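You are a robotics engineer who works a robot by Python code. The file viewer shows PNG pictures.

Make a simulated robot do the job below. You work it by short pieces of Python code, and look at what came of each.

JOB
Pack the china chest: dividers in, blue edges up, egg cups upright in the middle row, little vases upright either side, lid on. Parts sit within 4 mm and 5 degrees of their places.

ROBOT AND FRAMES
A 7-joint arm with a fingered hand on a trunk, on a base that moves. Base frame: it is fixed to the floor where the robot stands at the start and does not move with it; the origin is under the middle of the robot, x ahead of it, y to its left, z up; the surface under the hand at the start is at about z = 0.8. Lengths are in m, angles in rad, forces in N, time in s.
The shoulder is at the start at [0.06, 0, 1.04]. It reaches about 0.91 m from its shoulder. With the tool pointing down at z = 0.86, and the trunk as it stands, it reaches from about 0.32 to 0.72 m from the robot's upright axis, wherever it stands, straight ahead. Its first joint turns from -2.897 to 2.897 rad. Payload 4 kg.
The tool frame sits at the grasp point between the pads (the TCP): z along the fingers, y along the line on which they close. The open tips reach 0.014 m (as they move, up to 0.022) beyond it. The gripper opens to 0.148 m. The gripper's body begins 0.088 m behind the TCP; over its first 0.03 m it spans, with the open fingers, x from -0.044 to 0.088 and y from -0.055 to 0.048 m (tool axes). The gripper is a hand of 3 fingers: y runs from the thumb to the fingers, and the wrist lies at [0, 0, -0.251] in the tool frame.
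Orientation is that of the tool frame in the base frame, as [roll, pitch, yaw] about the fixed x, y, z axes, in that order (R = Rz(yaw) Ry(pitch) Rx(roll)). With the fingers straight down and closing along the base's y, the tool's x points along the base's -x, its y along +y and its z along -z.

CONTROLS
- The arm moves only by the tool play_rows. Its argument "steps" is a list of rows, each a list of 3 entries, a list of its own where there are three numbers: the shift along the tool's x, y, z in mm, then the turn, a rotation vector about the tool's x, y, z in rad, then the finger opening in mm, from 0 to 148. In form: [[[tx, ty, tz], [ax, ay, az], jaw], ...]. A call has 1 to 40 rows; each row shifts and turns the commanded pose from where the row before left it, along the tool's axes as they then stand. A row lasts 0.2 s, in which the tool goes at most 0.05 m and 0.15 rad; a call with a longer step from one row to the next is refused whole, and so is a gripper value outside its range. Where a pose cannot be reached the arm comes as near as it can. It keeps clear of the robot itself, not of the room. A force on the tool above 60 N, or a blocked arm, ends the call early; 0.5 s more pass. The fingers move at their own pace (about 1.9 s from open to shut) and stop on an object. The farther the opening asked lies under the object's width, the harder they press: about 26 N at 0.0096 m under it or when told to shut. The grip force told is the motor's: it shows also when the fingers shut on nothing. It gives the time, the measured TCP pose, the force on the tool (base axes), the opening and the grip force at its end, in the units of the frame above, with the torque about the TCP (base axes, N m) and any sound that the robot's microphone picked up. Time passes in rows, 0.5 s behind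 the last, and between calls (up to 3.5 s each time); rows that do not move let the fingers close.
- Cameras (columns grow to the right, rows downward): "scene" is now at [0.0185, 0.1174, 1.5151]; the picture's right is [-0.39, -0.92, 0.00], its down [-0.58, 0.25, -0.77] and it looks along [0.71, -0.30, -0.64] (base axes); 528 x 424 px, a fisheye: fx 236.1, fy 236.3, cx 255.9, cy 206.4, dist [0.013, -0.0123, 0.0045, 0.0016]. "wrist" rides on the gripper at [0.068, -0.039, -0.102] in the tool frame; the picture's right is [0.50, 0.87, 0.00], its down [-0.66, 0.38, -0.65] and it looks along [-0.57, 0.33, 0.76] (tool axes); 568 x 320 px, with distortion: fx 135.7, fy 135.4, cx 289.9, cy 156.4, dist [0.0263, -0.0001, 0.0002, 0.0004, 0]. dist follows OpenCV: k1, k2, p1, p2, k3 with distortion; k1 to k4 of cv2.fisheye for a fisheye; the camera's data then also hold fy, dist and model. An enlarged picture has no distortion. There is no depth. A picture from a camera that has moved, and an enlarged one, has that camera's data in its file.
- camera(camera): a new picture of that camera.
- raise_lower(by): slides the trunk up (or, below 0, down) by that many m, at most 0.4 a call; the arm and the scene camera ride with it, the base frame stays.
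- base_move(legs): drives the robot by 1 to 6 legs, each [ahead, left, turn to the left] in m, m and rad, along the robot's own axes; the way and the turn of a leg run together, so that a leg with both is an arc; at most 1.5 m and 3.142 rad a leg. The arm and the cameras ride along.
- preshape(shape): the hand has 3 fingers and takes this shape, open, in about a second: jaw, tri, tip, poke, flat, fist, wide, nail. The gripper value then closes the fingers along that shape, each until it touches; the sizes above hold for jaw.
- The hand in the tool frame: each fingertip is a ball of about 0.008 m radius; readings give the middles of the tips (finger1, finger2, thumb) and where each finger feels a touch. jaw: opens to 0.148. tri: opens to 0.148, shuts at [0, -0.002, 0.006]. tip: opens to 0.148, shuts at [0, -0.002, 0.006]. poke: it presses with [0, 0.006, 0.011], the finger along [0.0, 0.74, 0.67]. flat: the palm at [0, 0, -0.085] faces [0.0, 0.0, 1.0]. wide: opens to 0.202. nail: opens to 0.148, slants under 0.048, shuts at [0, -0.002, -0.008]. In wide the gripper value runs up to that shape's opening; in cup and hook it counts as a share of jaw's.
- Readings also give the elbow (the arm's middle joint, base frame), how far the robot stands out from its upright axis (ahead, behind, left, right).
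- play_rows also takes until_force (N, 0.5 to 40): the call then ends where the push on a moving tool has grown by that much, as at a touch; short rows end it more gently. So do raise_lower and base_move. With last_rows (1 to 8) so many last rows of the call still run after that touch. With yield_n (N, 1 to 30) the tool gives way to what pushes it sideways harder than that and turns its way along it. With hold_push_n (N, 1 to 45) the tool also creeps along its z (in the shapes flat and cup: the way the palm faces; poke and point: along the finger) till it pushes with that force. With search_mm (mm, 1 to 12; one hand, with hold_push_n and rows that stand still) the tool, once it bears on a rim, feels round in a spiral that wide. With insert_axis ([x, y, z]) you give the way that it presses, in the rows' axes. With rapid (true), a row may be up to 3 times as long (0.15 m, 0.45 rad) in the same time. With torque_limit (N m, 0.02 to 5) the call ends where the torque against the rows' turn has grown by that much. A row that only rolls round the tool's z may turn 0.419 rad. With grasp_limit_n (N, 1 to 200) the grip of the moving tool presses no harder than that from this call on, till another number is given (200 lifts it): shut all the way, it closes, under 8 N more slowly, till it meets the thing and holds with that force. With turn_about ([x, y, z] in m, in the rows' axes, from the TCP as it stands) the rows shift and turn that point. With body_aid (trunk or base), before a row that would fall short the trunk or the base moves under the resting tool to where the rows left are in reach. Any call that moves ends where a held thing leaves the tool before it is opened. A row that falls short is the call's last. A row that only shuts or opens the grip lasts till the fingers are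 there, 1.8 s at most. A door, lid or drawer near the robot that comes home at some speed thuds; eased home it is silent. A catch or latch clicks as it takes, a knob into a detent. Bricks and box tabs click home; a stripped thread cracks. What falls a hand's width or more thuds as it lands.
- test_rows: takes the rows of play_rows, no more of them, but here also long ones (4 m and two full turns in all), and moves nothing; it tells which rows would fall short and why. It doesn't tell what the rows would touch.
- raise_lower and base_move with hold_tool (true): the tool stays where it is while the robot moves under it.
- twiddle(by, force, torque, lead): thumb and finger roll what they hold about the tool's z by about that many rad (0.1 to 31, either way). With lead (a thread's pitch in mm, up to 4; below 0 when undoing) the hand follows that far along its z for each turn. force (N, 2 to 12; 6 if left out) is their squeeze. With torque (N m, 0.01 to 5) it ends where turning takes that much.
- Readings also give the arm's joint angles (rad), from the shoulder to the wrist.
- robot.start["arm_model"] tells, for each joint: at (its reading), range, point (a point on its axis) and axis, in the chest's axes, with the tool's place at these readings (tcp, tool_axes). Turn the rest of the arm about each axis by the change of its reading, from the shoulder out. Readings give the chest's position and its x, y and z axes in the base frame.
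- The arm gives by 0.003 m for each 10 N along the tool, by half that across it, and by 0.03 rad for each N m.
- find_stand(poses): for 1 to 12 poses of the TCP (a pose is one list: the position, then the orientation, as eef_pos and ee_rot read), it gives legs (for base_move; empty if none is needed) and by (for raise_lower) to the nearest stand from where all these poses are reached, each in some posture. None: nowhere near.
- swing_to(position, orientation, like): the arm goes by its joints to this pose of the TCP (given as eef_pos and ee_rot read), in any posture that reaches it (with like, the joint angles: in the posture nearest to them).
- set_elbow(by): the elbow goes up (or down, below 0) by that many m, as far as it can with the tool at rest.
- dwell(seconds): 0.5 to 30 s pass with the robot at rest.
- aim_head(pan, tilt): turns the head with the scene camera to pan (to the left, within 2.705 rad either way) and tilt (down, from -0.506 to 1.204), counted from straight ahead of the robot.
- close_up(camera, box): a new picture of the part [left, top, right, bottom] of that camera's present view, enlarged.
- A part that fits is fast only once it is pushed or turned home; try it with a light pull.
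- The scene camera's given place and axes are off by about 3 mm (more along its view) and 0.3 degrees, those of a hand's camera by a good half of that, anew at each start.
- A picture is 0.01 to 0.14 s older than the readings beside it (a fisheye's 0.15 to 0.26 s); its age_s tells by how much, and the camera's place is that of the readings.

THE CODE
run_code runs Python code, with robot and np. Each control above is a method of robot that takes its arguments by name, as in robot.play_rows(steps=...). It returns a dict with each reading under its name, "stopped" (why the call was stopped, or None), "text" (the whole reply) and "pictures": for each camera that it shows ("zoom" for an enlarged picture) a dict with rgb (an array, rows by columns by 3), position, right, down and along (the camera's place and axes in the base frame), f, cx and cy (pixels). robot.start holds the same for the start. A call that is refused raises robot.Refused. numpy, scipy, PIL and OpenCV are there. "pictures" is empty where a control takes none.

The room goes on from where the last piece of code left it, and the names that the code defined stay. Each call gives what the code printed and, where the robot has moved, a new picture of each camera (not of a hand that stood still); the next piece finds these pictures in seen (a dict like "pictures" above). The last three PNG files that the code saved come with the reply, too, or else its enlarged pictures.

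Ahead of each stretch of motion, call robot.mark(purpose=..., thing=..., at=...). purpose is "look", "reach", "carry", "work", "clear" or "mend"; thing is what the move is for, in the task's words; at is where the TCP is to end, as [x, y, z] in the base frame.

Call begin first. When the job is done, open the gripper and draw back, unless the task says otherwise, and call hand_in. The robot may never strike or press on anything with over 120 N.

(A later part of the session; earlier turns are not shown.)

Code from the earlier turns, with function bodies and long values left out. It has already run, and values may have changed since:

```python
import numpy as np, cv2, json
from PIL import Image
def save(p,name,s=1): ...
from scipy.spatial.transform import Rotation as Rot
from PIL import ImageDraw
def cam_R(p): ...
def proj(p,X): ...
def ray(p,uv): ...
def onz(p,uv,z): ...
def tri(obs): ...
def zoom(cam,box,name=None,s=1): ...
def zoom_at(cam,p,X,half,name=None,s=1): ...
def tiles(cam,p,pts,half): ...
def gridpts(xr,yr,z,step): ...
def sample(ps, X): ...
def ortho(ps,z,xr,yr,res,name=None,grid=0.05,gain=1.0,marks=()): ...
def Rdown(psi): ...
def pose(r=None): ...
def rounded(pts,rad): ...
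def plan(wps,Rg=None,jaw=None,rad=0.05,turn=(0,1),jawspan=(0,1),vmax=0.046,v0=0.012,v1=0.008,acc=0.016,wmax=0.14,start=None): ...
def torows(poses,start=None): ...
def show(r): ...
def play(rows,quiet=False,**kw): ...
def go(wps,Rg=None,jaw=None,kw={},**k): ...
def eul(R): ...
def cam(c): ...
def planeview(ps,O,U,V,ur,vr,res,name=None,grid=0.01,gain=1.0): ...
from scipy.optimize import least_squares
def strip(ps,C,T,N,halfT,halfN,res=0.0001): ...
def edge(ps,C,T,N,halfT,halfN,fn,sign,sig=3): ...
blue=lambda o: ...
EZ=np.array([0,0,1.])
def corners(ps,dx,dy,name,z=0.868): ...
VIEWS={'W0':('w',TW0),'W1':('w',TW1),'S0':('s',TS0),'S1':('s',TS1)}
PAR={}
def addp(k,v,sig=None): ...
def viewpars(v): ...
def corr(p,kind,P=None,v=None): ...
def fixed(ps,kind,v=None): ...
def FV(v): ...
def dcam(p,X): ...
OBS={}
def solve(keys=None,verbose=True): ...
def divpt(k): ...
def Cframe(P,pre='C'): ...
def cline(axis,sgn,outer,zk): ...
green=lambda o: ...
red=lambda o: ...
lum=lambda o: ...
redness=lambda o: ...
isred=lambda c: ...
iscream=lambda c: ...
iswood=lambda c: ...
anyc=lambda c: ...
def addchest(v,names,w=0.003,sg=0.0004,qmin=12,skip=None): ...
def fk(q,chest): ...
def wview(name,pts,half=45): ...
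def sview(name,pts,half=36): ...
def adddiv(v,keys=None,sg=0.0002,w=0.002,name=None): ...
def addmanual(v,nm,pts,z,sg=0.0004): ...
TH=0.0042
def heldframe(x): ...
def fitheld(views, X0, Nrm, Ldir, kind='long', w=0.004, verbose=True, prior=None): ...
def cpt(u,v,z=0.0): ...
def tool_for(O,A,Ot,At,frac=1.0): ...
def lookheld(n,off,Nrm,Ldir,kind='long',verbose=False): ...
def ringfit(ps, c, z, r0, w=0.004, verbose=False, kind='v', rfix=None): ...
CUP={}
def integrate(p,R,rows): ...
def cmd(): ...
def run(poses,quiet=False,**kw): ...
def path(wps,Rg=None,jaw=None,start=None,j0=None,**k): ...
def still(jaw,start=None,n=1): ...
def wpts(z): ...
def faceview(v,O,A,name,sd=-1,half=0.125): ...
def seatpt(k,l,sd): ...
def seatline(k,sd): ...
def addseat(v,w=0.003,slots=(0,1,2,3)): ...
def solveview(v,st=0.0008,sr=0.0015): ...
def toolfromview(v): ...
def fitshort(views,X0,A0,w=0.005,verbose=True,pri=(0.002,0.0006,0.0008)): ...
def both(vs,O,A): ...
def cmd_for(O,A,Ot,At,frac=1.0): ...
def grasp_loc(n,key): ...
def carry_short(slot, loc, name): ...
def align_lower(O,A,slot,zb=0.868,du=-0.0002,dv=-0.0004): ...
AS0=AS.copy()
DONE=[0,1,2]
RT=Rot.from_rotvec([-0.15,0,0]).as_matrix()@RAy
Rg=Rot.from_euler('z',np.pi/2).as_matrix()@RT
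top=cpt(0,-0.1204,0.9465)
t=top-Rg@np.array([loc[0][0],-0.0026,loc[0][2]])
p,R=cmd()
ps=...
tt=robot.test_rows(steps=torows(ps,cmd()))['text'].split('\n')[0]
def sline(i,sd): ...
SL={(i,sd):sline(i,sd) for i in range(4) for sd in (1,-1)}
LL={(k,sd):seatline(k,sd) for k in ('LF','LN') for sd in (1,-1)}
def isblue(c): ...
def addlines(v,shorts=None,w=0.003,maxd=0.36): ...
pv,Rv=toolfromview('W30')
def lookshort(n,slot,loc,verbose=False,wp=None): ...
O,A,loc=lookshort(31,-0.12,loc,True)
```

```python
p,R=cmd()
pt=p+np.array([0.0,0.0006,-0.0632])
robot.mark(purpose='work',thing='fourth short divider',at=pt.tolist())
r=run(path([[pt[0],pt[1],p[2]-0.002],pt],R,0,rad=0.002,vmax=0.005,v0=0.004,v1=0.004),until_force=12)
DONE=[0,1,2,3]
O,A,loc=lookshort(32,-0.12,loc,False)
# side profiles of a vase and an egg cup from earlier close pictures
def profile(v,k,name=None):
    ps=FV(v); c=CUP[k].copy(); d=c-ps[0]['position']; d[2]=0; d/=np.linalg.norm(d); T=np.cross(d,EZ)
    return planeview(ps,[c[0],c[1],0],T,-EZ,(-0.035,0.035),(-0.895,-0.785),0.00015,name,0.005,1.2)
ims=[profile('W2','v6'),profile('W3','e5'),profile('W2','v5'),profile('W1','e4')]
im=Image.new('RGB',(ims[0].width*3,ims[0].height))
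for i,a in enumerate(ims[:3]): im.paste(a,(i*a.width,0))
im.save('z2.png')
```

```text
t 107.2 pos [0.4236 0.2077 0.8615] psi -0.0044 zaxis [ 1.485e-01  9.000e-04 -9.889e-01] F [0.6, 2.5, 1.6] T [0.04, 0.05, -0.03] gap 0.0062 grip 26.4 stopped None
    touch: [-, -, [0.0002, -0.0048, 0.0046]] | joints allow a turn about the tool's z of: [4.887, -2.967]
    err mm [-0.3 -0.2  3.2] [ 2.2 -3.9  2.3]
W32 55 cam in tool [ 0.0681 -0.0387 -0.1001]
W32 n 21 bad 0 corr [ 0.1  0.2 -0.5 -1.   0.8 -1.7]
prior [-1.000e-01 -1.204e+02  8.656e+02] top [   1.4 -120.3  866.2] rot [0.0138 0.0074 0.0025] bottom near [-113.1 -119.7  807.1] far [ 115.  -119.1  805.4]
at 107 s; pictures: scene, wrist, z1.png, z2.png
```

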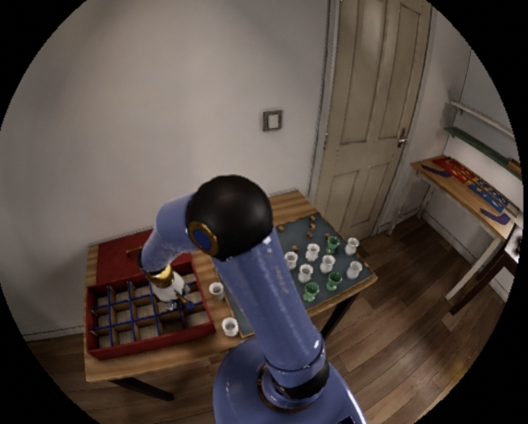

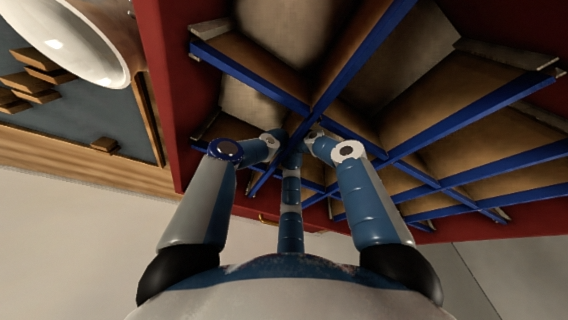

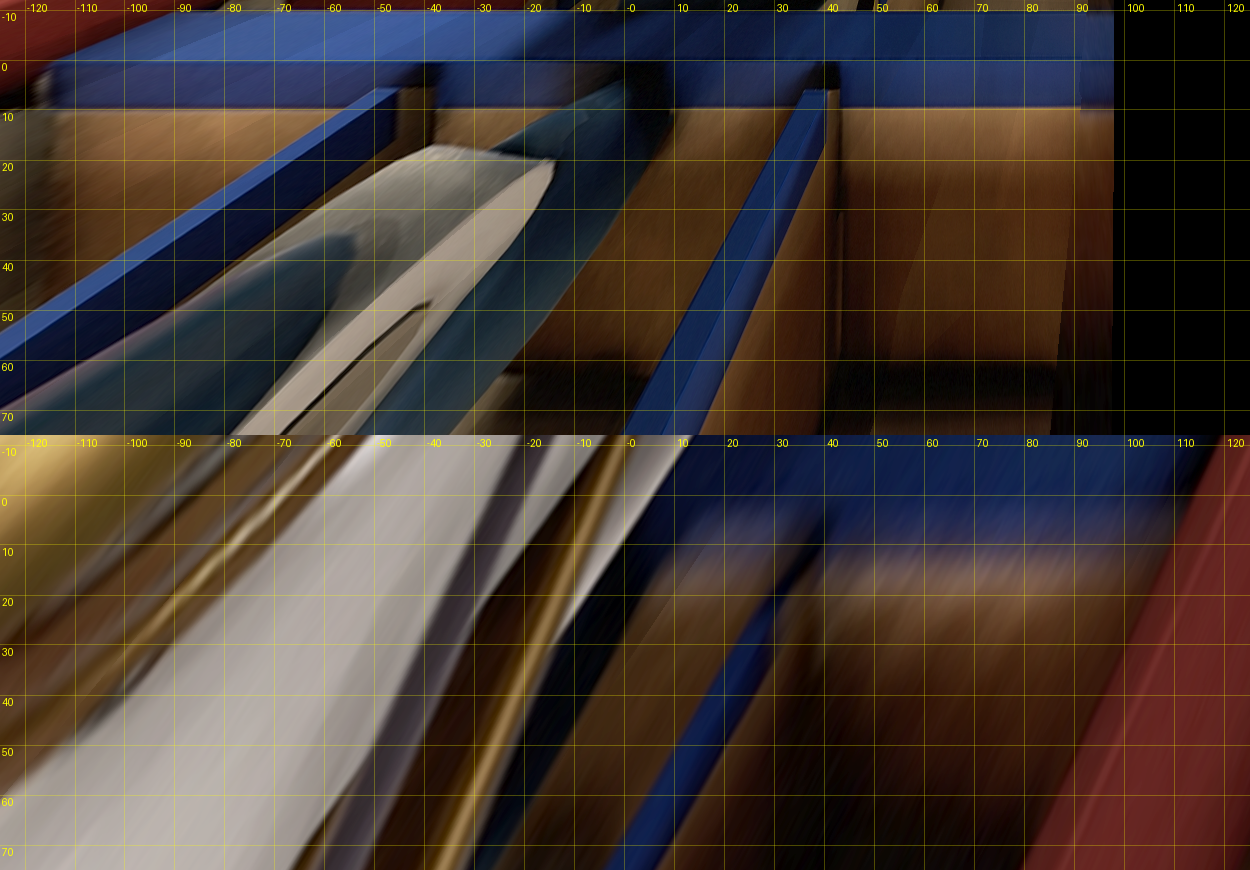

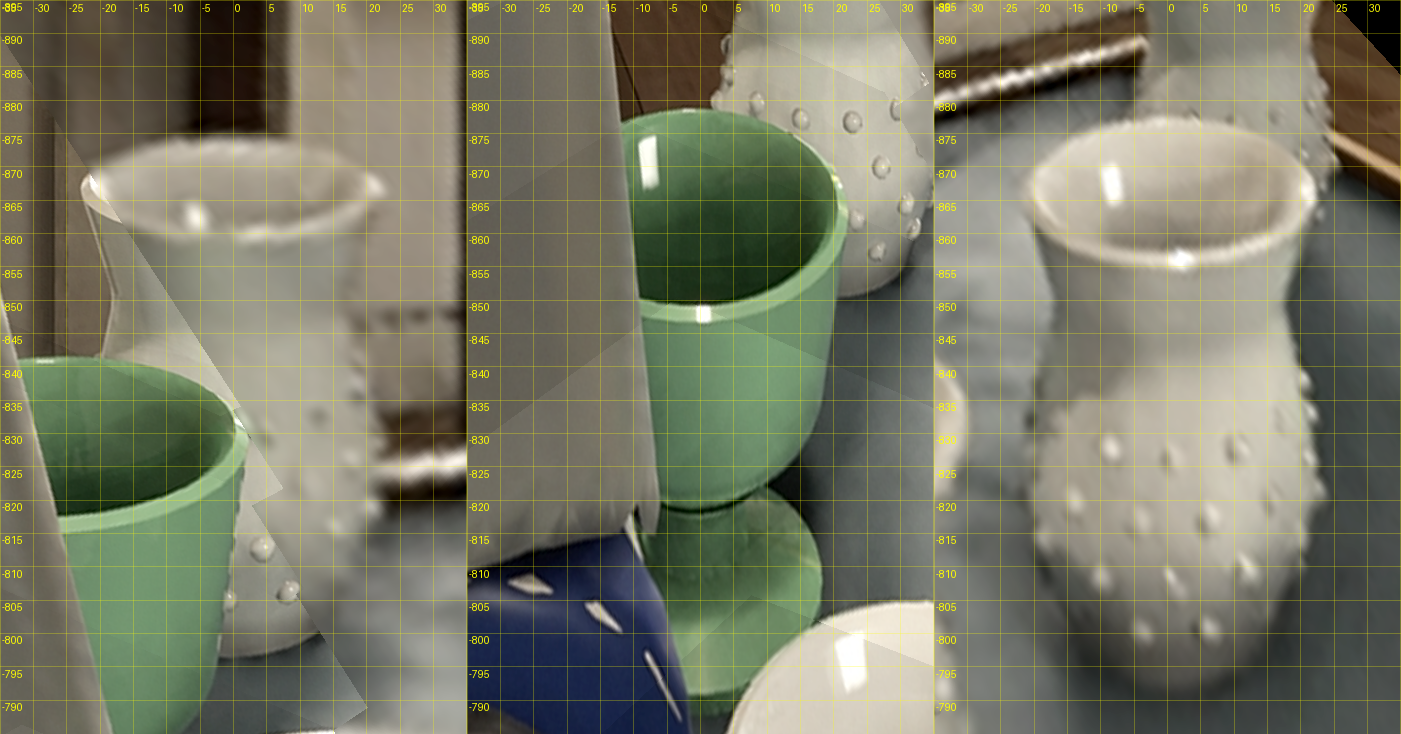

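```python
CUP.update({'v1':[0.4448,-0.1037,0.868],'v2':[0.4349,-0.2046,0.868],'v3':[0.4350,-0.2994,0.868],'v4':[0.3652,-0.2248,0.868],'v5':[0.3652,-0.3194,0.868],'v6':[0.391,-0.461,0.868],'v7':[0.2948,-0.1101,0.868],'v8':[0.2955,-0.3946,0.868],
 'e1':[0.3785,-0.0189,0.8645],'e2':[0.3643,-0.1297,0.8645],'e3':[0.295,-0.2049,0.8645],'e4':[0.2952,-0.2993,0.8645],'e5':[0.4347,-0.3936,0.8645],'v9':[0.4188,0.0739,0.862],'v10':[0.2857,0.0757,0.862]})
CUP={k:np.array(v,float) for k,v in CUP.items()}
LEFT=set(CUP)
RR={'v':0.0218,'e':0.0226}
def fingerpts(tcp,psi,r):
    R=Rdown(psi); out=[]
    for d in ([0,-1],[0.866,0.5],[-0.866,0.5]):
        prof=np.array([[r,0.006],[r+0.0108,-0.0127],[0.0585+(r-0.03)*0.3,-0.0408]])
        for a,b in ((0,1),(1,2)):
            for t in np.linspace(0,1,12):
                q=prof[a]*(1-t)+prof[b]*t; out.append(tcp+R@np.array([d[0]*q[0],d[1]*q[0],q[1]]))
    return np.array(out)
def pick_clear(k,psi,tcpz,r=0.035):
    P=fingerpts(np.r_[CUP[k][:2],tcpz],psi,r); m=1
    for j in LEFT:
        if j==k: continue
        dr=np.maximum(np.hypot(*(P[:,:2]-CUP[j][:2]).T)-RR[j[0]],0); dz=np.maximum(P[:,2]-CUP[j][2],0); m=min(m,(np.hypot(dr,dz)).min()-0.009)
    O,U,V=Cframe(PAR); u=(P-O)@U; v=(P-O)@V
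    d=np.sqrt(np.maximum(np.abs(u)-0.1257,0)**2+np.maximum(np.abs(v)-0.2056,0)**2+np.maximum(P[:,2]-0.879,0)**2)
    return min(m,d.min()-0.009)
for k in ('e1','e2','e3','e4','e5'):
    print(k,{a:round(pick_clear(k,np.radians(a),0.867)*1000,1) for a in range(-135,16,15)})
```

```text
e1 {-135: np.float64(37.2), -120: np.float64(37.1), -105: np.float64(33.9), -90: np.float64(29.4), -75: np.float64(29.8), -60: np.float64(34.8), -45: np.float64(43.4), -30: np.float64(42.2), -15: np.float64(37.2), 0: np.float64(37.1), 15: np.float64(33.9)}
e2 {-135: np.float64(10.9), -120: np.float64(3.5), -105: np.float64(0.9), -90: np.float64(4.0), -75: np.float64(11.9), -60: np.float64(22.0), -45: np.float64(23.7), -30: np.float64(15.5), -15: np.float64(10.9), 0: np.float64(3.5), 15: np.float64(0.9)}
e3 {-135: np.float64(12.5), -120: np.float64(21.1), -105: np.float64(23.7), -90: np.float64(21.5), -75: np.float64(11.5), -60: np.float64(4.1), -45: np.float64(1.5), -30: np.float64(4.7), -15: np.float64(12.5), 0: np.float64(21.1), 15: np.float64(23.7)}
e4 {-135: np.float64(12.5), -120: np.float64(21.0), -105: np.float64(23.7), -90: np.float64(21.2), -75: np.float64(11.3), -60: np.float64(3.9), -45: np.float64(1.4), -30: np.float64(4.7), -15: np.float64(12.6), 0: np.float64(21.0), 15: np.float64(23.7)}
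e5 {-135: np.float64(11.8), -120: np.float64(20.1), -105: np.float64(30.3), -90: np.float64(30.0), -75: np.float64(22.7), -60: np.float64(16.4), -45: np.float64(9.7), -30: np.float64(8.0), -15: np.float64(11.8), 0: np.float64(20.1), 15: np.float64(30.3)}
at 107 s; pictures: none, as the robot has not moved
```

```python
robot.mark(purpose='clear',thing='fourth short divider',at=[0.4236,0.2077,0.93])
p,R=cmd(); q=p+[0,0,0.0025]
r=run([(q,R,0),(q,R,14)])
ZG={'e':0.867,'v':0.8695}
def reach(k,psi,name,jaw=54,zc=0.925):
    g=np.r_[CUP[k][:2],CUP[k][2]+(0.0025 if k[0]=='e' else 0.0015)]
    robot.mark(purpose='reach',thing=name,at=g.tolist())
    p,R=cmd(); L=np.linalg.norm((g-p)[:2])+0.11
    ps=path([[p[0],p[1],zc],[g[0],g[1],zc],g],Rdown(np.radians(psi)),jaw,rad=[0.03,0.035],turn=(0.03/L,1-0.04/L),jawspan=(0.025/L,0.1/L),v0=0.008,v1=0.006,acc=0.016)
    tt=robot.test_rows(steps=torows(ps,cmd()))['text'].split('\n')[0]; assert tt.startswith('every'),tt
    return run(ps)
r=reach('e1',-15,'egg cup'); print(r['fingertips'])
NV=[33]
def cupview():
    n=NV[0]; NV[0]+=1; p,R=pose()
    pts=[p+R@np.array([a,b,c]) for a,b,c in ((0,0,0.004),(0.018,-0.01,0.004),(-0.015,0.01,0.004),(0.01,0.018,0.004),(-0.01,-0.018,0.004),(0.015,-0.008,0.06))]
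    wview('W%d'%n,pts); return 'W%d'%n
v=cupview()
p,R=pose()
ortho(FV(v),0.8645,(p[0]-0.05,p[0]+0.05),(p[1]-0.05,p[1]+0.05),0.00012,'z1.png',0.01,1.2,marks=[(p[0],p[1],0.0226)])
zoom('wrist',[190,50,390,163],'z2.png',2)
s=sview('S33',gridpts((0.3,0.56),(0.15,0.54),0.86,0.08))
ortho(s,0.8665,(0.28,0.58),(0.1,0.56),0.0004,'z3.png',0.02,1.4);
```

```text
t 108.6 pos [0.4236 0.2073 0.861 ] psi -0.0044 zaxis [ 1.465e-01  9.000e-04 -9.892e-01] F [0.4, 0.4, -0.3] T [0.0, -0.02, -0.01] gap 0.0135 grip 0.1 stopped None
    touch: [[0.0083, 0.0006, 0.004], [-0.0068, -0.0009, 0.0038], -] | joints allow a turn about the tool's z of: [4.887, -2.967]
    err mm [-0.3 -0.6  0.2] [ 2.3 -1.9  2.3]
t 111.2 pos [ 0.3782 -0.0199  0.8684] psi -0.2676 zaxis [-0.0037  0.0016 -1.    ] F [0.3, 0.1, -0.3] T [0.0, -0.01, 0.01] gap 0.0553 grip 0.0 stopped None
    joints allow a turn about the tool's z of: [5.411, -2.793]
    err mm [-0.3 -1.   1.4] [ 1.6  3.7 -5.8]
[[0.0302, 0.0174, 0.006], [-0.0304, 0.0174, 0.0059], [-0.0001, -0.0349, 0.0061]]
W33 7 cam in tool [ 0.0667 -0.0379 -0.1017]
at 111 s; pictures: scene, wrist, z1.png, z2.png, z3.png
```

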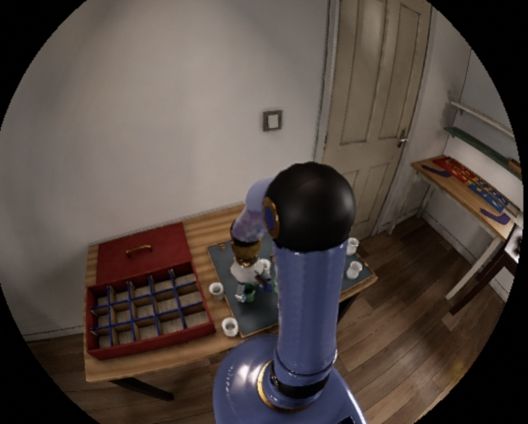

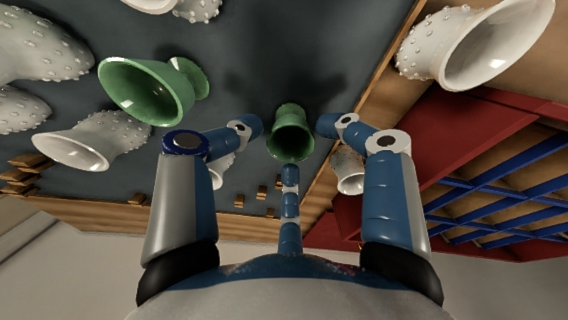

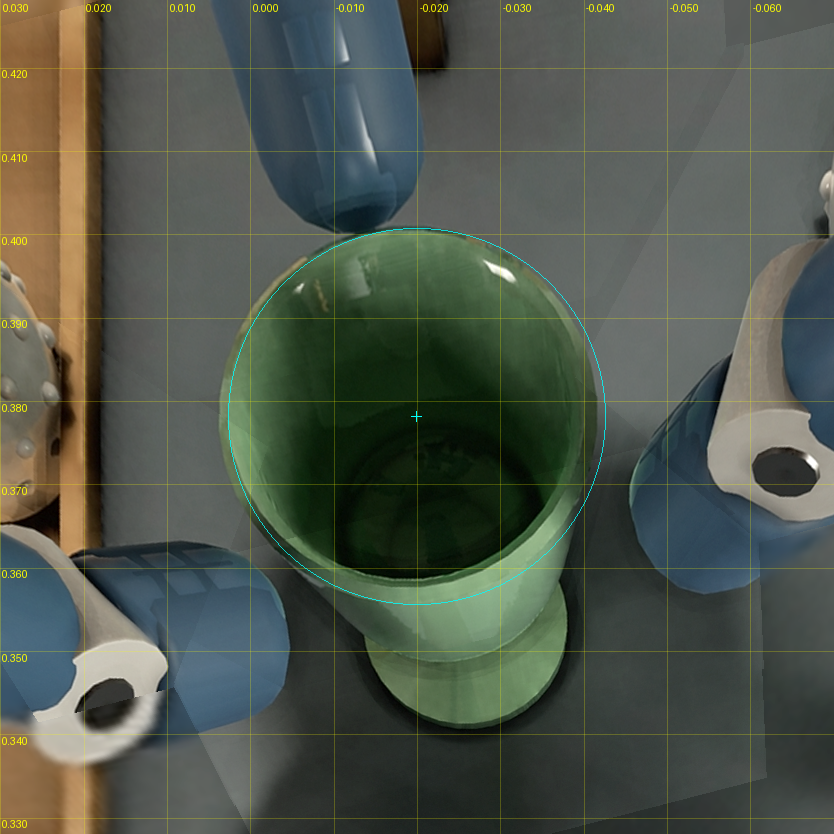

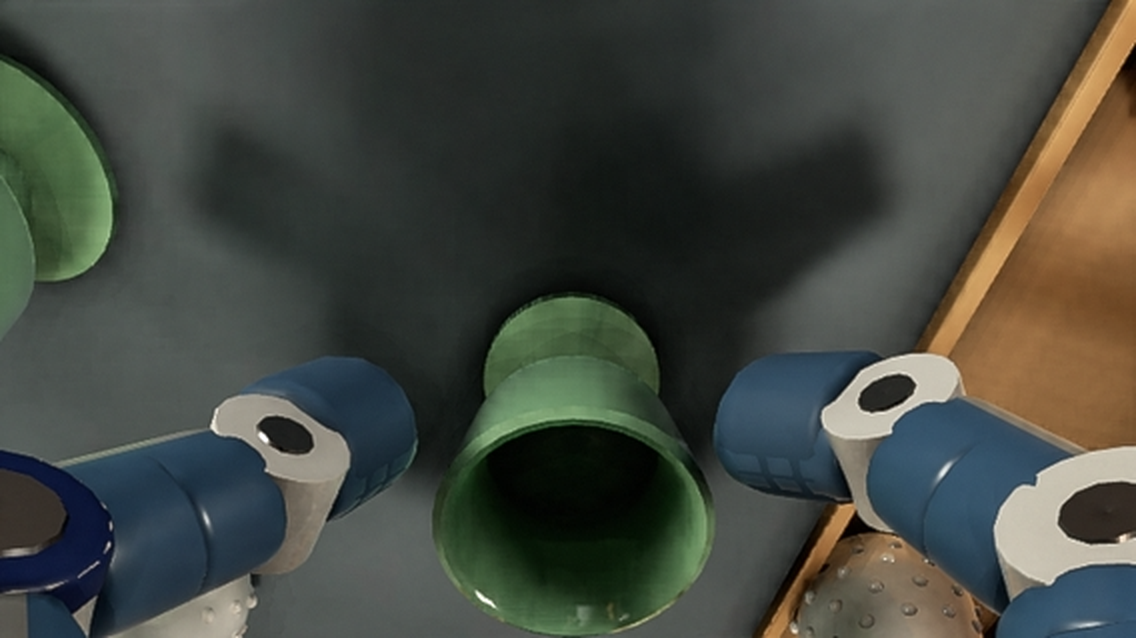

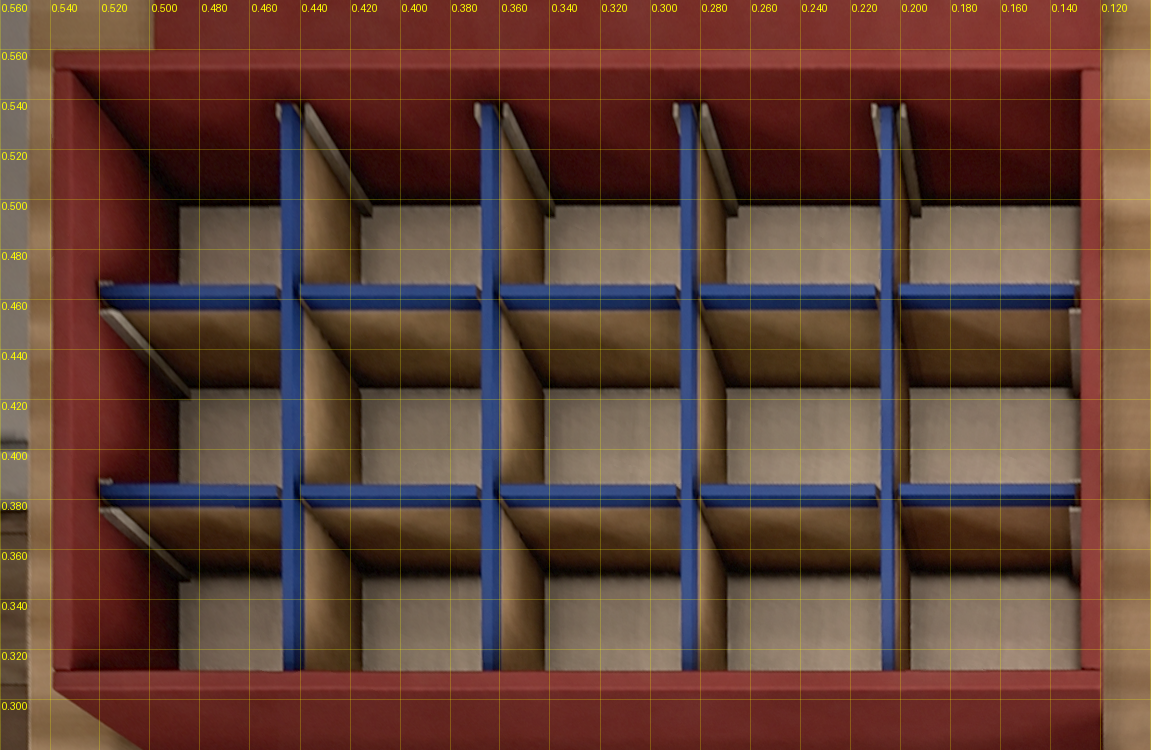

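```python
gfn=lambda o_:200*(o_[:,1]-np.maximum(o_[:,0],o_[:,2]))/(o_[:,1]+15)
def circfit(ps,c,U,V,r0,angs,fn,sign,w=0.003,qm=12,rw=0.3):
    c=np.array(c,float); r=r0
    for it in range(3):
        pts=[]
        for a in angs:
            N=U*np.cos(a)+V*np.sin(a); T=-U*np.sin(a)+V*np.cos(a)
            e,q=edge(ps,c+N*r,T,N,0.0005,w,fn,sign,sig=2)
            if e is not None and q>qm: pts.append([(r+e)*np.cos(a),(r+e)*np.sin(a)])
        if len(pts)<7: return None
        pts=np.array(pts)
        s=least_squares(lambda x:np.r_[np.hypot(*(pts-x[:2]).T)-x[2],(x[2]-r0)*rw]/0.00015,np.r_[0,0,r],loss='cauchy',x_scale=1e-3)
        c=c+U*s.x[0]+V*s.x[1]; r=s.x[2]; w=max(0.0012,w*0.6)
    return c,r,int((np.abs(s.fun[:-1])<2).sum()),len(angs)
def cup_in_tool(v,kind,zr,draw='z1.png'):
    # zr: rim's height in the tool frame (z along the fingers)
    ps=FV(v); p,R=toolfromview(v); Fw=R@np.array([-0.866,0.5,0]); Sd=R@np.array([0.5,0.866,0])
    c0=p+R@np.array([0,0,zr])
    if kind=='e':
        a=circfit(ps,c0,Fw,Sd,0.0226,np.radians(np.r_[-112:113:6]),gfn,-1,0.004)
        b=circfit(ps,c0+R[:,2]*0.0565,Fw,Sd,0.018,np.radians(np.r_[100:261:6]),green,-1,0.005,rw=1)
    else:
        a=circfit(ps,c0,Fw,Sd,0.0218,np.radians(np.r_[-112:113:6]),lambda o_:o_[:,0]+0.3*o_[:,2],-1,0.004)
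        b=circfit(ps,c0+R[:,2]*0.046,Fw,Sd,0.0215,np.radians(np.r_[110:251:5]),lambda o_:o_[:,0]+0.3*o_[:,2],-1,0.005,rw=1)
    out=[]
    for nm,f in (('rim',a),('foot',b)):
        if f is None: print(nm,None); out.append(None); continue
        t=R.T@(f[0]-p); out.append(t); print(nm,'in tool',np.round(t*1000,1),'r',round(f[1]*1000,2),f'{f[2]}/{f[3]}','world',np.round(f[0],4))
    if draw:
        z=zoom('wrist',[225,75,355,185]); zz=fixed([z],'w',v)[0]; im=Image.fromarray((255*(z['rgb']/255.)**(1/1.25)).astype(np.uint8)).resize((1136,638),Image.LANCZOS); d=ImageDraw.Draw(im)
        for f in (a,b):
            if f is None: continue
            for t in np.radians(np.arange(0,360,10)):
                u,w_=(proj(zz,f[0]+f[1]*(Fw*np.cos(t)+Sd*np.sin(t)))+0.5)*2-0.5; d.ellipse([u-1.5,w_-1.5,u+1.5,w_+1.5],fill=(255,0,0))
        im.save(draw)
    return out
pv,Rv=toolfromview('W33'); print(pv,pose()[0])
rim,foot=cup_in_tool('W33','e',pv[2]-0.8643)
```

```text
[ 0.3797413  -0.01923107  0.86840397] [ 0.3782 -0.0199  0.8684]
rim in tool [1.3 0.1 4.1] r 22.75 26/38 world [ 0.3785 -0.0188  0.8643]
foot in tool [ 0.1  0.5 60.6] r 19.12 27/27 world [ 0.3796 -0.0186  0.8078]
at 111 s; pictures: z1.png
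```

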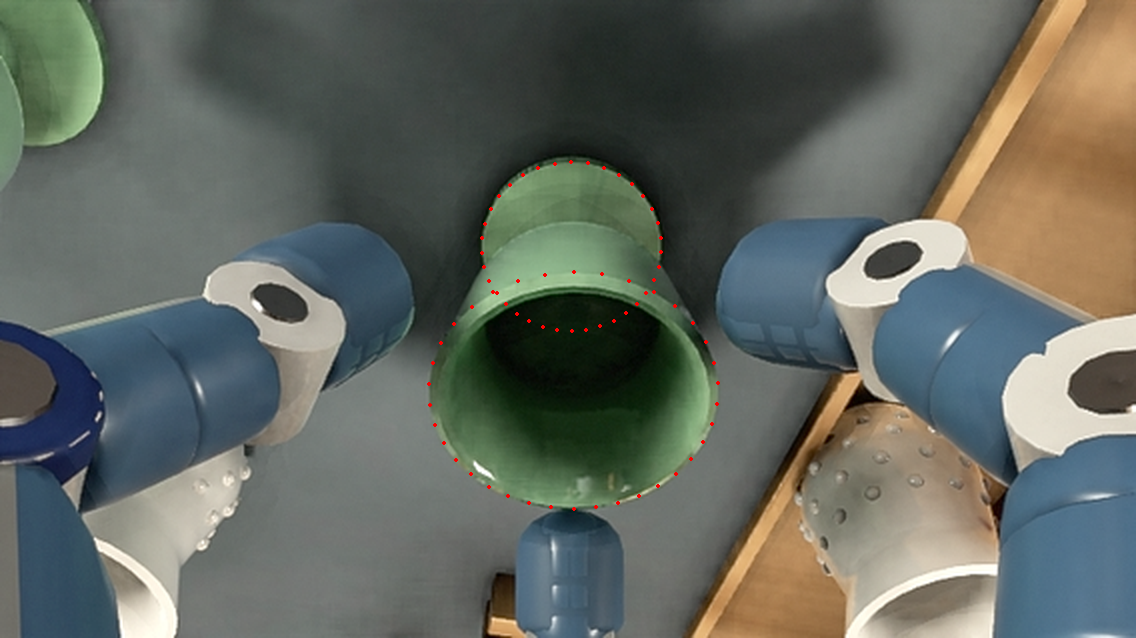

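```python
p,R=cmd(); q=p+R@np.array([0.0007,0.0002,0.0012])
r=run([(q,R,52),(q,R,30),(q,R,30)],grasp_limit_n=10)
print(r['fingertips'])
v=cupview(); pv,Rv=toolfromview(v)
rim,foot=cup_in_tool(v,'e',pv[2]-0.8643)
```

```text
t 112.5 pos [ 0.3768 -0.0188  0.8661] psi -0.2676 zaxis [-0.0037  0.0016 -1.    ] F [0.2, 0.0, 0.0] T [0.01, -0.03, 0.01] gap 0.043 grip 10.1 stopped None
    mean force: [0.12, -0.04, -0.11] | touch: [[0.0175, 0.0102, 0.0042], [-0.0192, 0.0099, 0.0036], [-0.0012, -0.0223, 0.0036]] | joints allow a turn about the tool's z of: [5.411, -2.793]
    err mm [-1.  -0.1  0.1] [ 1.4  3.1 -4.9]
[[0.0227, 0.0131, 0.005], [-0.0237, 0.0146, 0.0055], [-0.0004, -0.0265, 0.0049]]
W34 7 cam in tool [ 0.0667 -0.0394 -0.1038]
rim in tool [-2.3 -0.2  4.1] r 23.3 18/38 world [ 0.3805 -0.0202  0.8643]
foot in tool [-2.7  0.7 60.6] r 19.41 25/27 world [ 0.381  -0.0194  0.8078]
at 113 s; pictures: scene, wrist, z1.png
```

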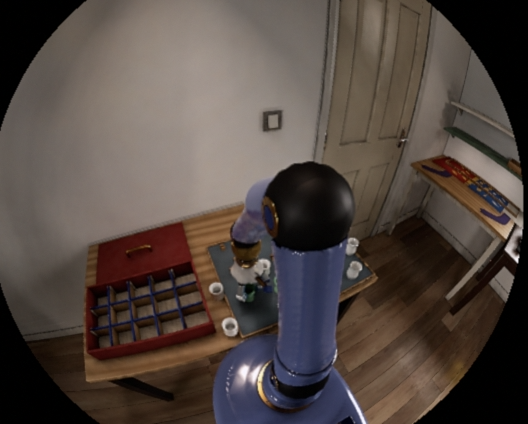

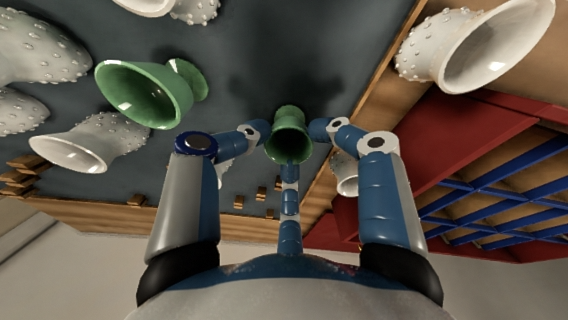

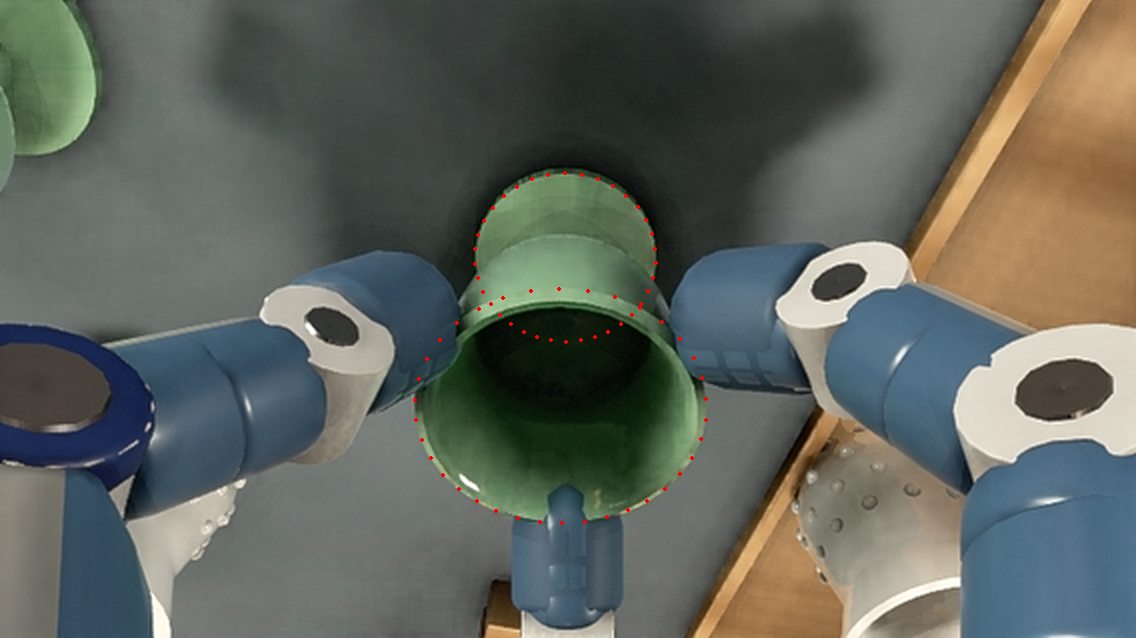

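```python
def diag_of(psi):
    for f in (psi+30,psi+150,psi-90):
        if abs((f-45)%90)<1e-6: return np.array([np.cos(np.radians(f)),np.sin(np.radians(f)),0])
def carry(k,cell,psi,name,tin,dz=0.011):
    Rg=Rdown(np.radians(psi)+PAR['Cyaw']); c=cpt(*cell)+diag_of(psi)*0.0008
    t=c-Rg@np.r_[tin[:2],0]; t[2]=ZPICK+dz
    robot.mark(purpose='carry',thing=name,at=[t[0],t[1],ZPICK+0.003])
    p,R=cmd(); L=np.linalg.norm((t-p)[:2])+0.16
    ps=path([[p[0],p[1],0.962],[t[0],t[1],0.962],t],Rg,30,rad=[0.03,0.025],turn=(0.06/L,1-0.07/L),v0=0.008,v1=0.005,acc=0.013)
    tt=robot.test_rows(steps=torows(ps,cmd()))['text'].split('\n')[0]; assert tt.startswith('every'),tt
    return run(ps)
def tipcentre(r):
    T=np.array(r['fingertips'])[:,:2]; A_=2*(T[1:]-T[0]); b=(T[1:]**2).sum(1)-(T[0]**2).sum(); c=np.linalg.solve(A_,b); return c,np.linalg.norm(T[0]-c)
print(tipcentre(r))
ZPICK=0.8662; LEFT.discard('e1')
r=carry('e1',(0,0.08),-15,'egg cup',np.array([-0.0008,0.0]))
print(r['fingertips'],tipcentre(r))
def cellview(cell):
    n=NV[0]; NV[0]+=1; p,R=pose()
    pts=[p+R@np.array([a,b,c]) for a,b,c in ((0,0,0.004),(0.018,-0.01,0.004),(-0.015,0.01,0.004),(0.015,-0.008,0.06))]
    c=cpt(*cell); pts+=[c+[a,b,0.866] for a in np.arange(-0.12,0.121,0.04) for b in np.arange(-0.12,0.121,0.04) if (round(a/0.04)+round(b/0.04))%2==1 and abs(cell[0]+a)<0.125 and abs(cell[1]+b)<0.205]
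    v='W%d'%n; wview(v,pts); addlines(v,maxd=0.3); solveview(v); return v
v=cellview((0,0.08)); pv,Rv=toolfromview(v); print(pv,pose()[0])
rim,foot=cup_in_tool(v,'e',0.0018)
c=cpt(0,0.08)
ortho(FV(v),0.866,(c[0]-0.06,c[0]+0.06),(c[1]-0.06,c[1]+0.06),0.00015,'z2.png',0,1.3,marks=[c[:2]]+[cpt(a,0.08+b)[:2] for a in(-0.04,0.04) for b in (-0.04,0.04)])
print('cell',c)
zoom_at('scene',seen['scene'],cpt(0,0.08,0.87),22,'z3.png',1.6);
```

```text
(array([-0.00093641,  0.00035041]), np.float64(0.026855763006452014))
t 116.4 pos [0.4229 0.4047 0.8775] psi -0.2586 zaxis [-0.0026 -0.002  -1.    ] F [-1.2, 1.0, -0.9] T [0.02, 0.05, -0.02] gap 0.0423 grip 10.3 stopped None
    touch: [[0.0171, 0.0111, 0.0046], [-0.0204, 0.0098, 0.0043], [-0.0001, -0.0213, 0.0036]] | joints allow a turn about the tool's z of: [4.014, -3.142]
    err mm [ 0.4 -1.5  0.3] [-2.   2.6  1.4]
[[0.0222, 0.0119, 0.0051], [-0.0237, 0.0129, 0.0044], [-0.0004, -0.0265, 0.0049]] (array([-0.00102627, -0.00028089]), np.float64(0.026226586623261897))
W35 25 cam in tool [ 0.0682 -0.0381 -0.1012]
W35 n 25 bad 0 corr [-0.1 -0.1 -0.8  0.8 -0.2 -1.3]
[0.42227991 0.40545111 0.87752627] [0.4229 0.4047 0.8775]
rim in tool [-1.7 -0.9  1.8] r 22.99 26/38 world [0.4237 0.4041 0.8757]
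foot in tool [-1.4 -0.8 58.3] r 18.8 26/27 world [0.4233 0.4042 0.8192]
cell [0.42382741 0.40545452 0.        ]
at 116 s; pictures: scene, wrist, z1.png, z2.png, z3.png
```

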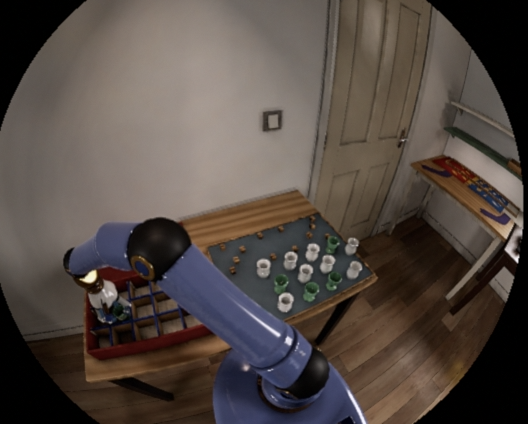

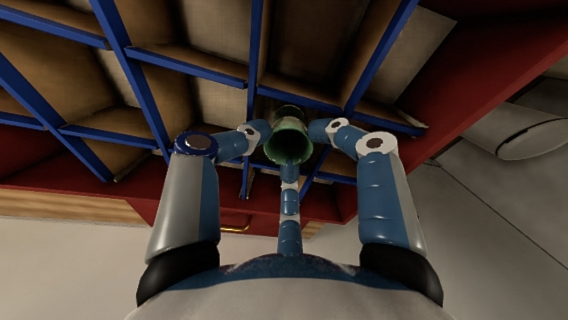

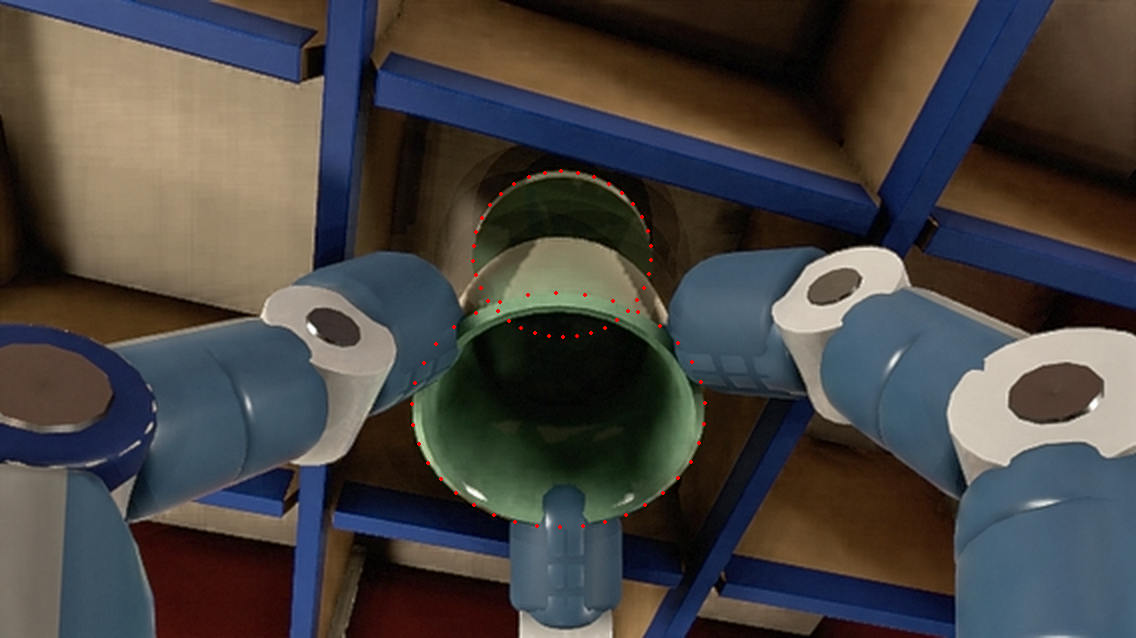

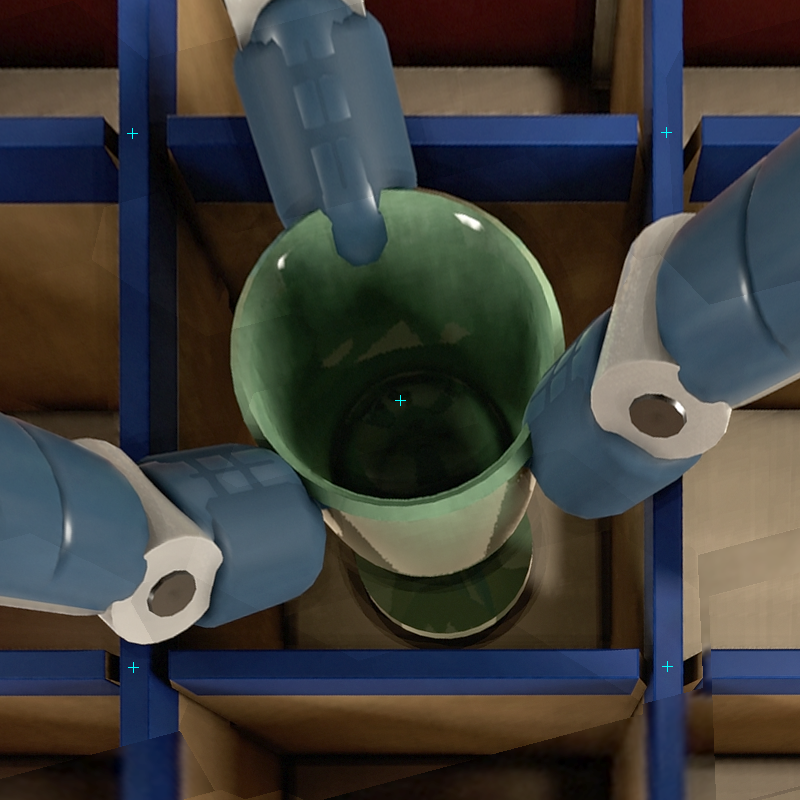

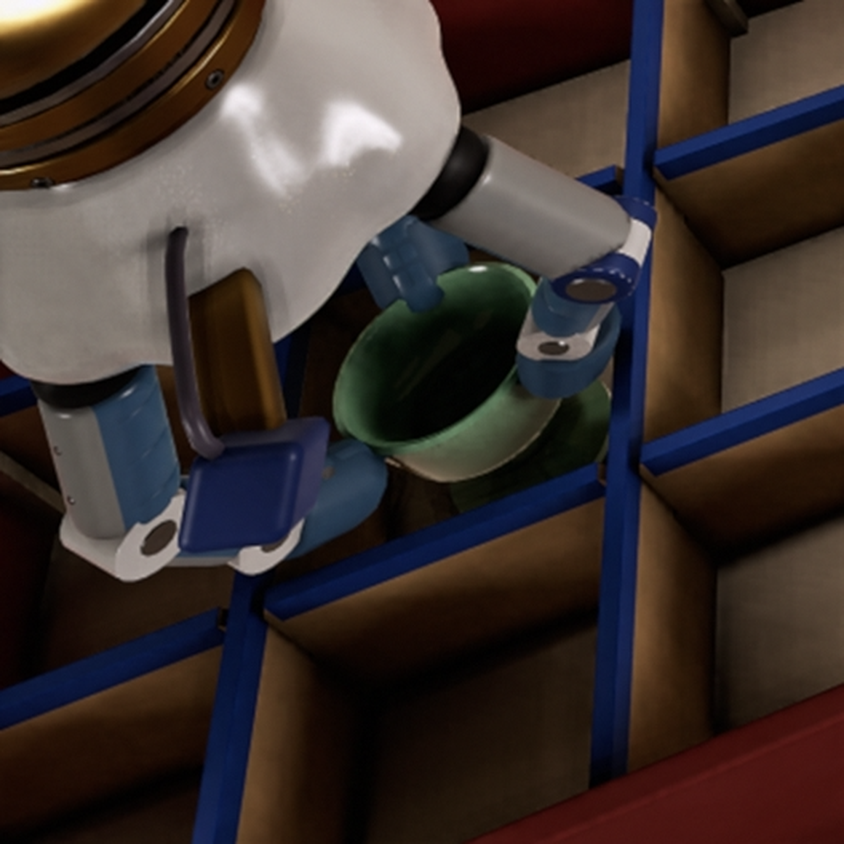

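```python
def setdown(cell,psi,cupxy,pv,zrel,jaw):
    c=cpt(*cell)+diag_of(psi)*0.0008; p,R=cmd()
    d=np.r_[(c-cupxy)[:2],zrel-pv[2]]; print('shift',np.round(d*1000,1))
    ps=[(p+d*np.array([0.7,0.7,0.3]),R,30),(p+d*np.array([1,1,0.72]),R,30),(p+d,R,30),(p+d,R,30),(p+d,R,jaw)]
    return run(ps)
cupxy=(pv+Rv@rim+pv+Rv@foot)/2
r=setdown((0,0.08),-15,cupxy,pv,ZPICK+0.0025,45)
print(r['fingertips'],tipcentre(r))
v=cellview((0,0.08)); pv,Rv=toolfromview(v); print(pv,pose()[0])
rim,foot=cup_in_tool(v,'e',pv[2]-0.8643); print('cell',cpt(0,0.08))
```

```text
shift [-0.2  1.8 -8.8]
t 117.7 pos [0.4217 0.4072 0.8692] psi -0.2586 zaxis [-2.1e-03 -1.0e-04 -1.0e+00] F [-2.0, -1.1, 0.6] T [-0.02, -0.05, -0.02] gap 0.0444 grip 0.0 stopped None
    mean force: [-0.87, 0.02, 0.09] | touch: [[0.0176, 0.0109, 0.0037], [-0.0288, 0.0151, 0.0034], [-0.0009, -0.0224, 0.0039]] | joints allow a turn about the tool's z of: [4.014, -3.142]
    err mm [-0.6 -0.9  0.8] [-0.1  2.1  1.4]
[[0.0236, 0.0137, 0.0051], [-0.0255, 0.0146, 0.0046], [0.0, -0.0288, 0.005]] (array([-0.00121528, -0.00032269]), np.float64(0.028503229997492736))
W36 25 cam in tool [ 0.0679 -0.0383 -0.102 ]
W36 n 23 bad 0 corr [-0.2 -0.7 -0.1  1.2 -0.2 -0.4]
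[0.42142064 0.40734316 0.86913627] [0.4217 0.4072 0.8692]
rim in tool [-3.2 -0.4  4.8] r 23.58 31/38 world [0.4244 0.4061 0.8643]
foot in tool [-2.6 -0.7 61.3] r 19.07 14/27 world [0.4236 0.4059 0.8078]
cell [0.42382741 0.40545452 0.        ]
at 118 s; pictures: scene, wrist, z1.png
```

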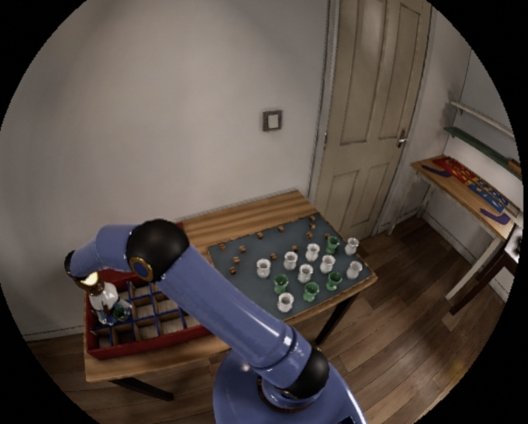

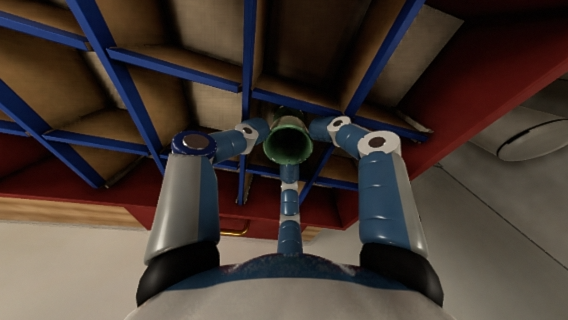

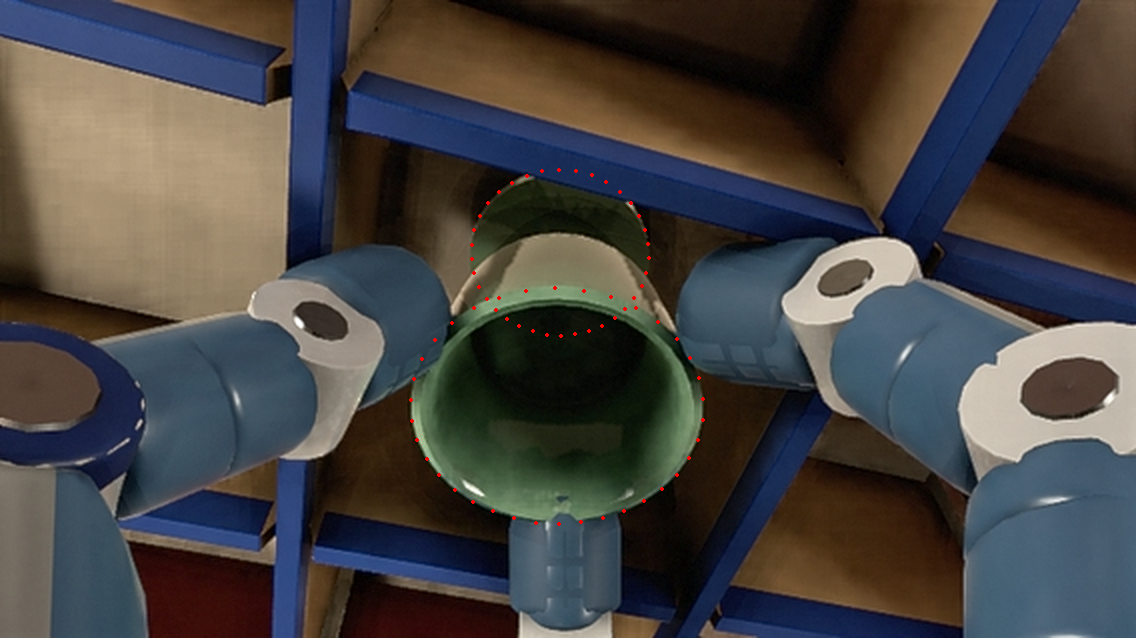

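```python
rr=robot.camera(camera='wrist'); print(rr['text'][:900])
v=cellview((0,0.08)); pv,Rv=toolfromview(v); print(pv,pose()[0])
rim,foot=cup_in_tool(v,'e',pv[2]-0.8643); print('cell',cpt(0,0.08))
zoom_at('scene',seen['scene'],cpt(0,0.08,0.87),22,'z3.png',1.6);
```

```text
taken
W37 25 cam in tool [ 0.0679 -0.0383 -0.102 ]
W37 n 23 bad 0 corr [-0.2 -0.7 -0.1  1.2 -0.2 -0.4]
[0.42141953 0.40734053 0.86913551] [0.4217 0.4072 0.8692]
rim in tool [-3.1 -0.4  4.8] r 23.58 32/38 world [0.4243 0.4061 0.8643]
foot in tool [-2.7 -0.7 61.3] r 19.12 15/27 world [0.4237 0.4059 0.8078]
cell [0.42382741 0.40545452 0.        ]
at 118 s; pictures: z1.png, z3.png
```

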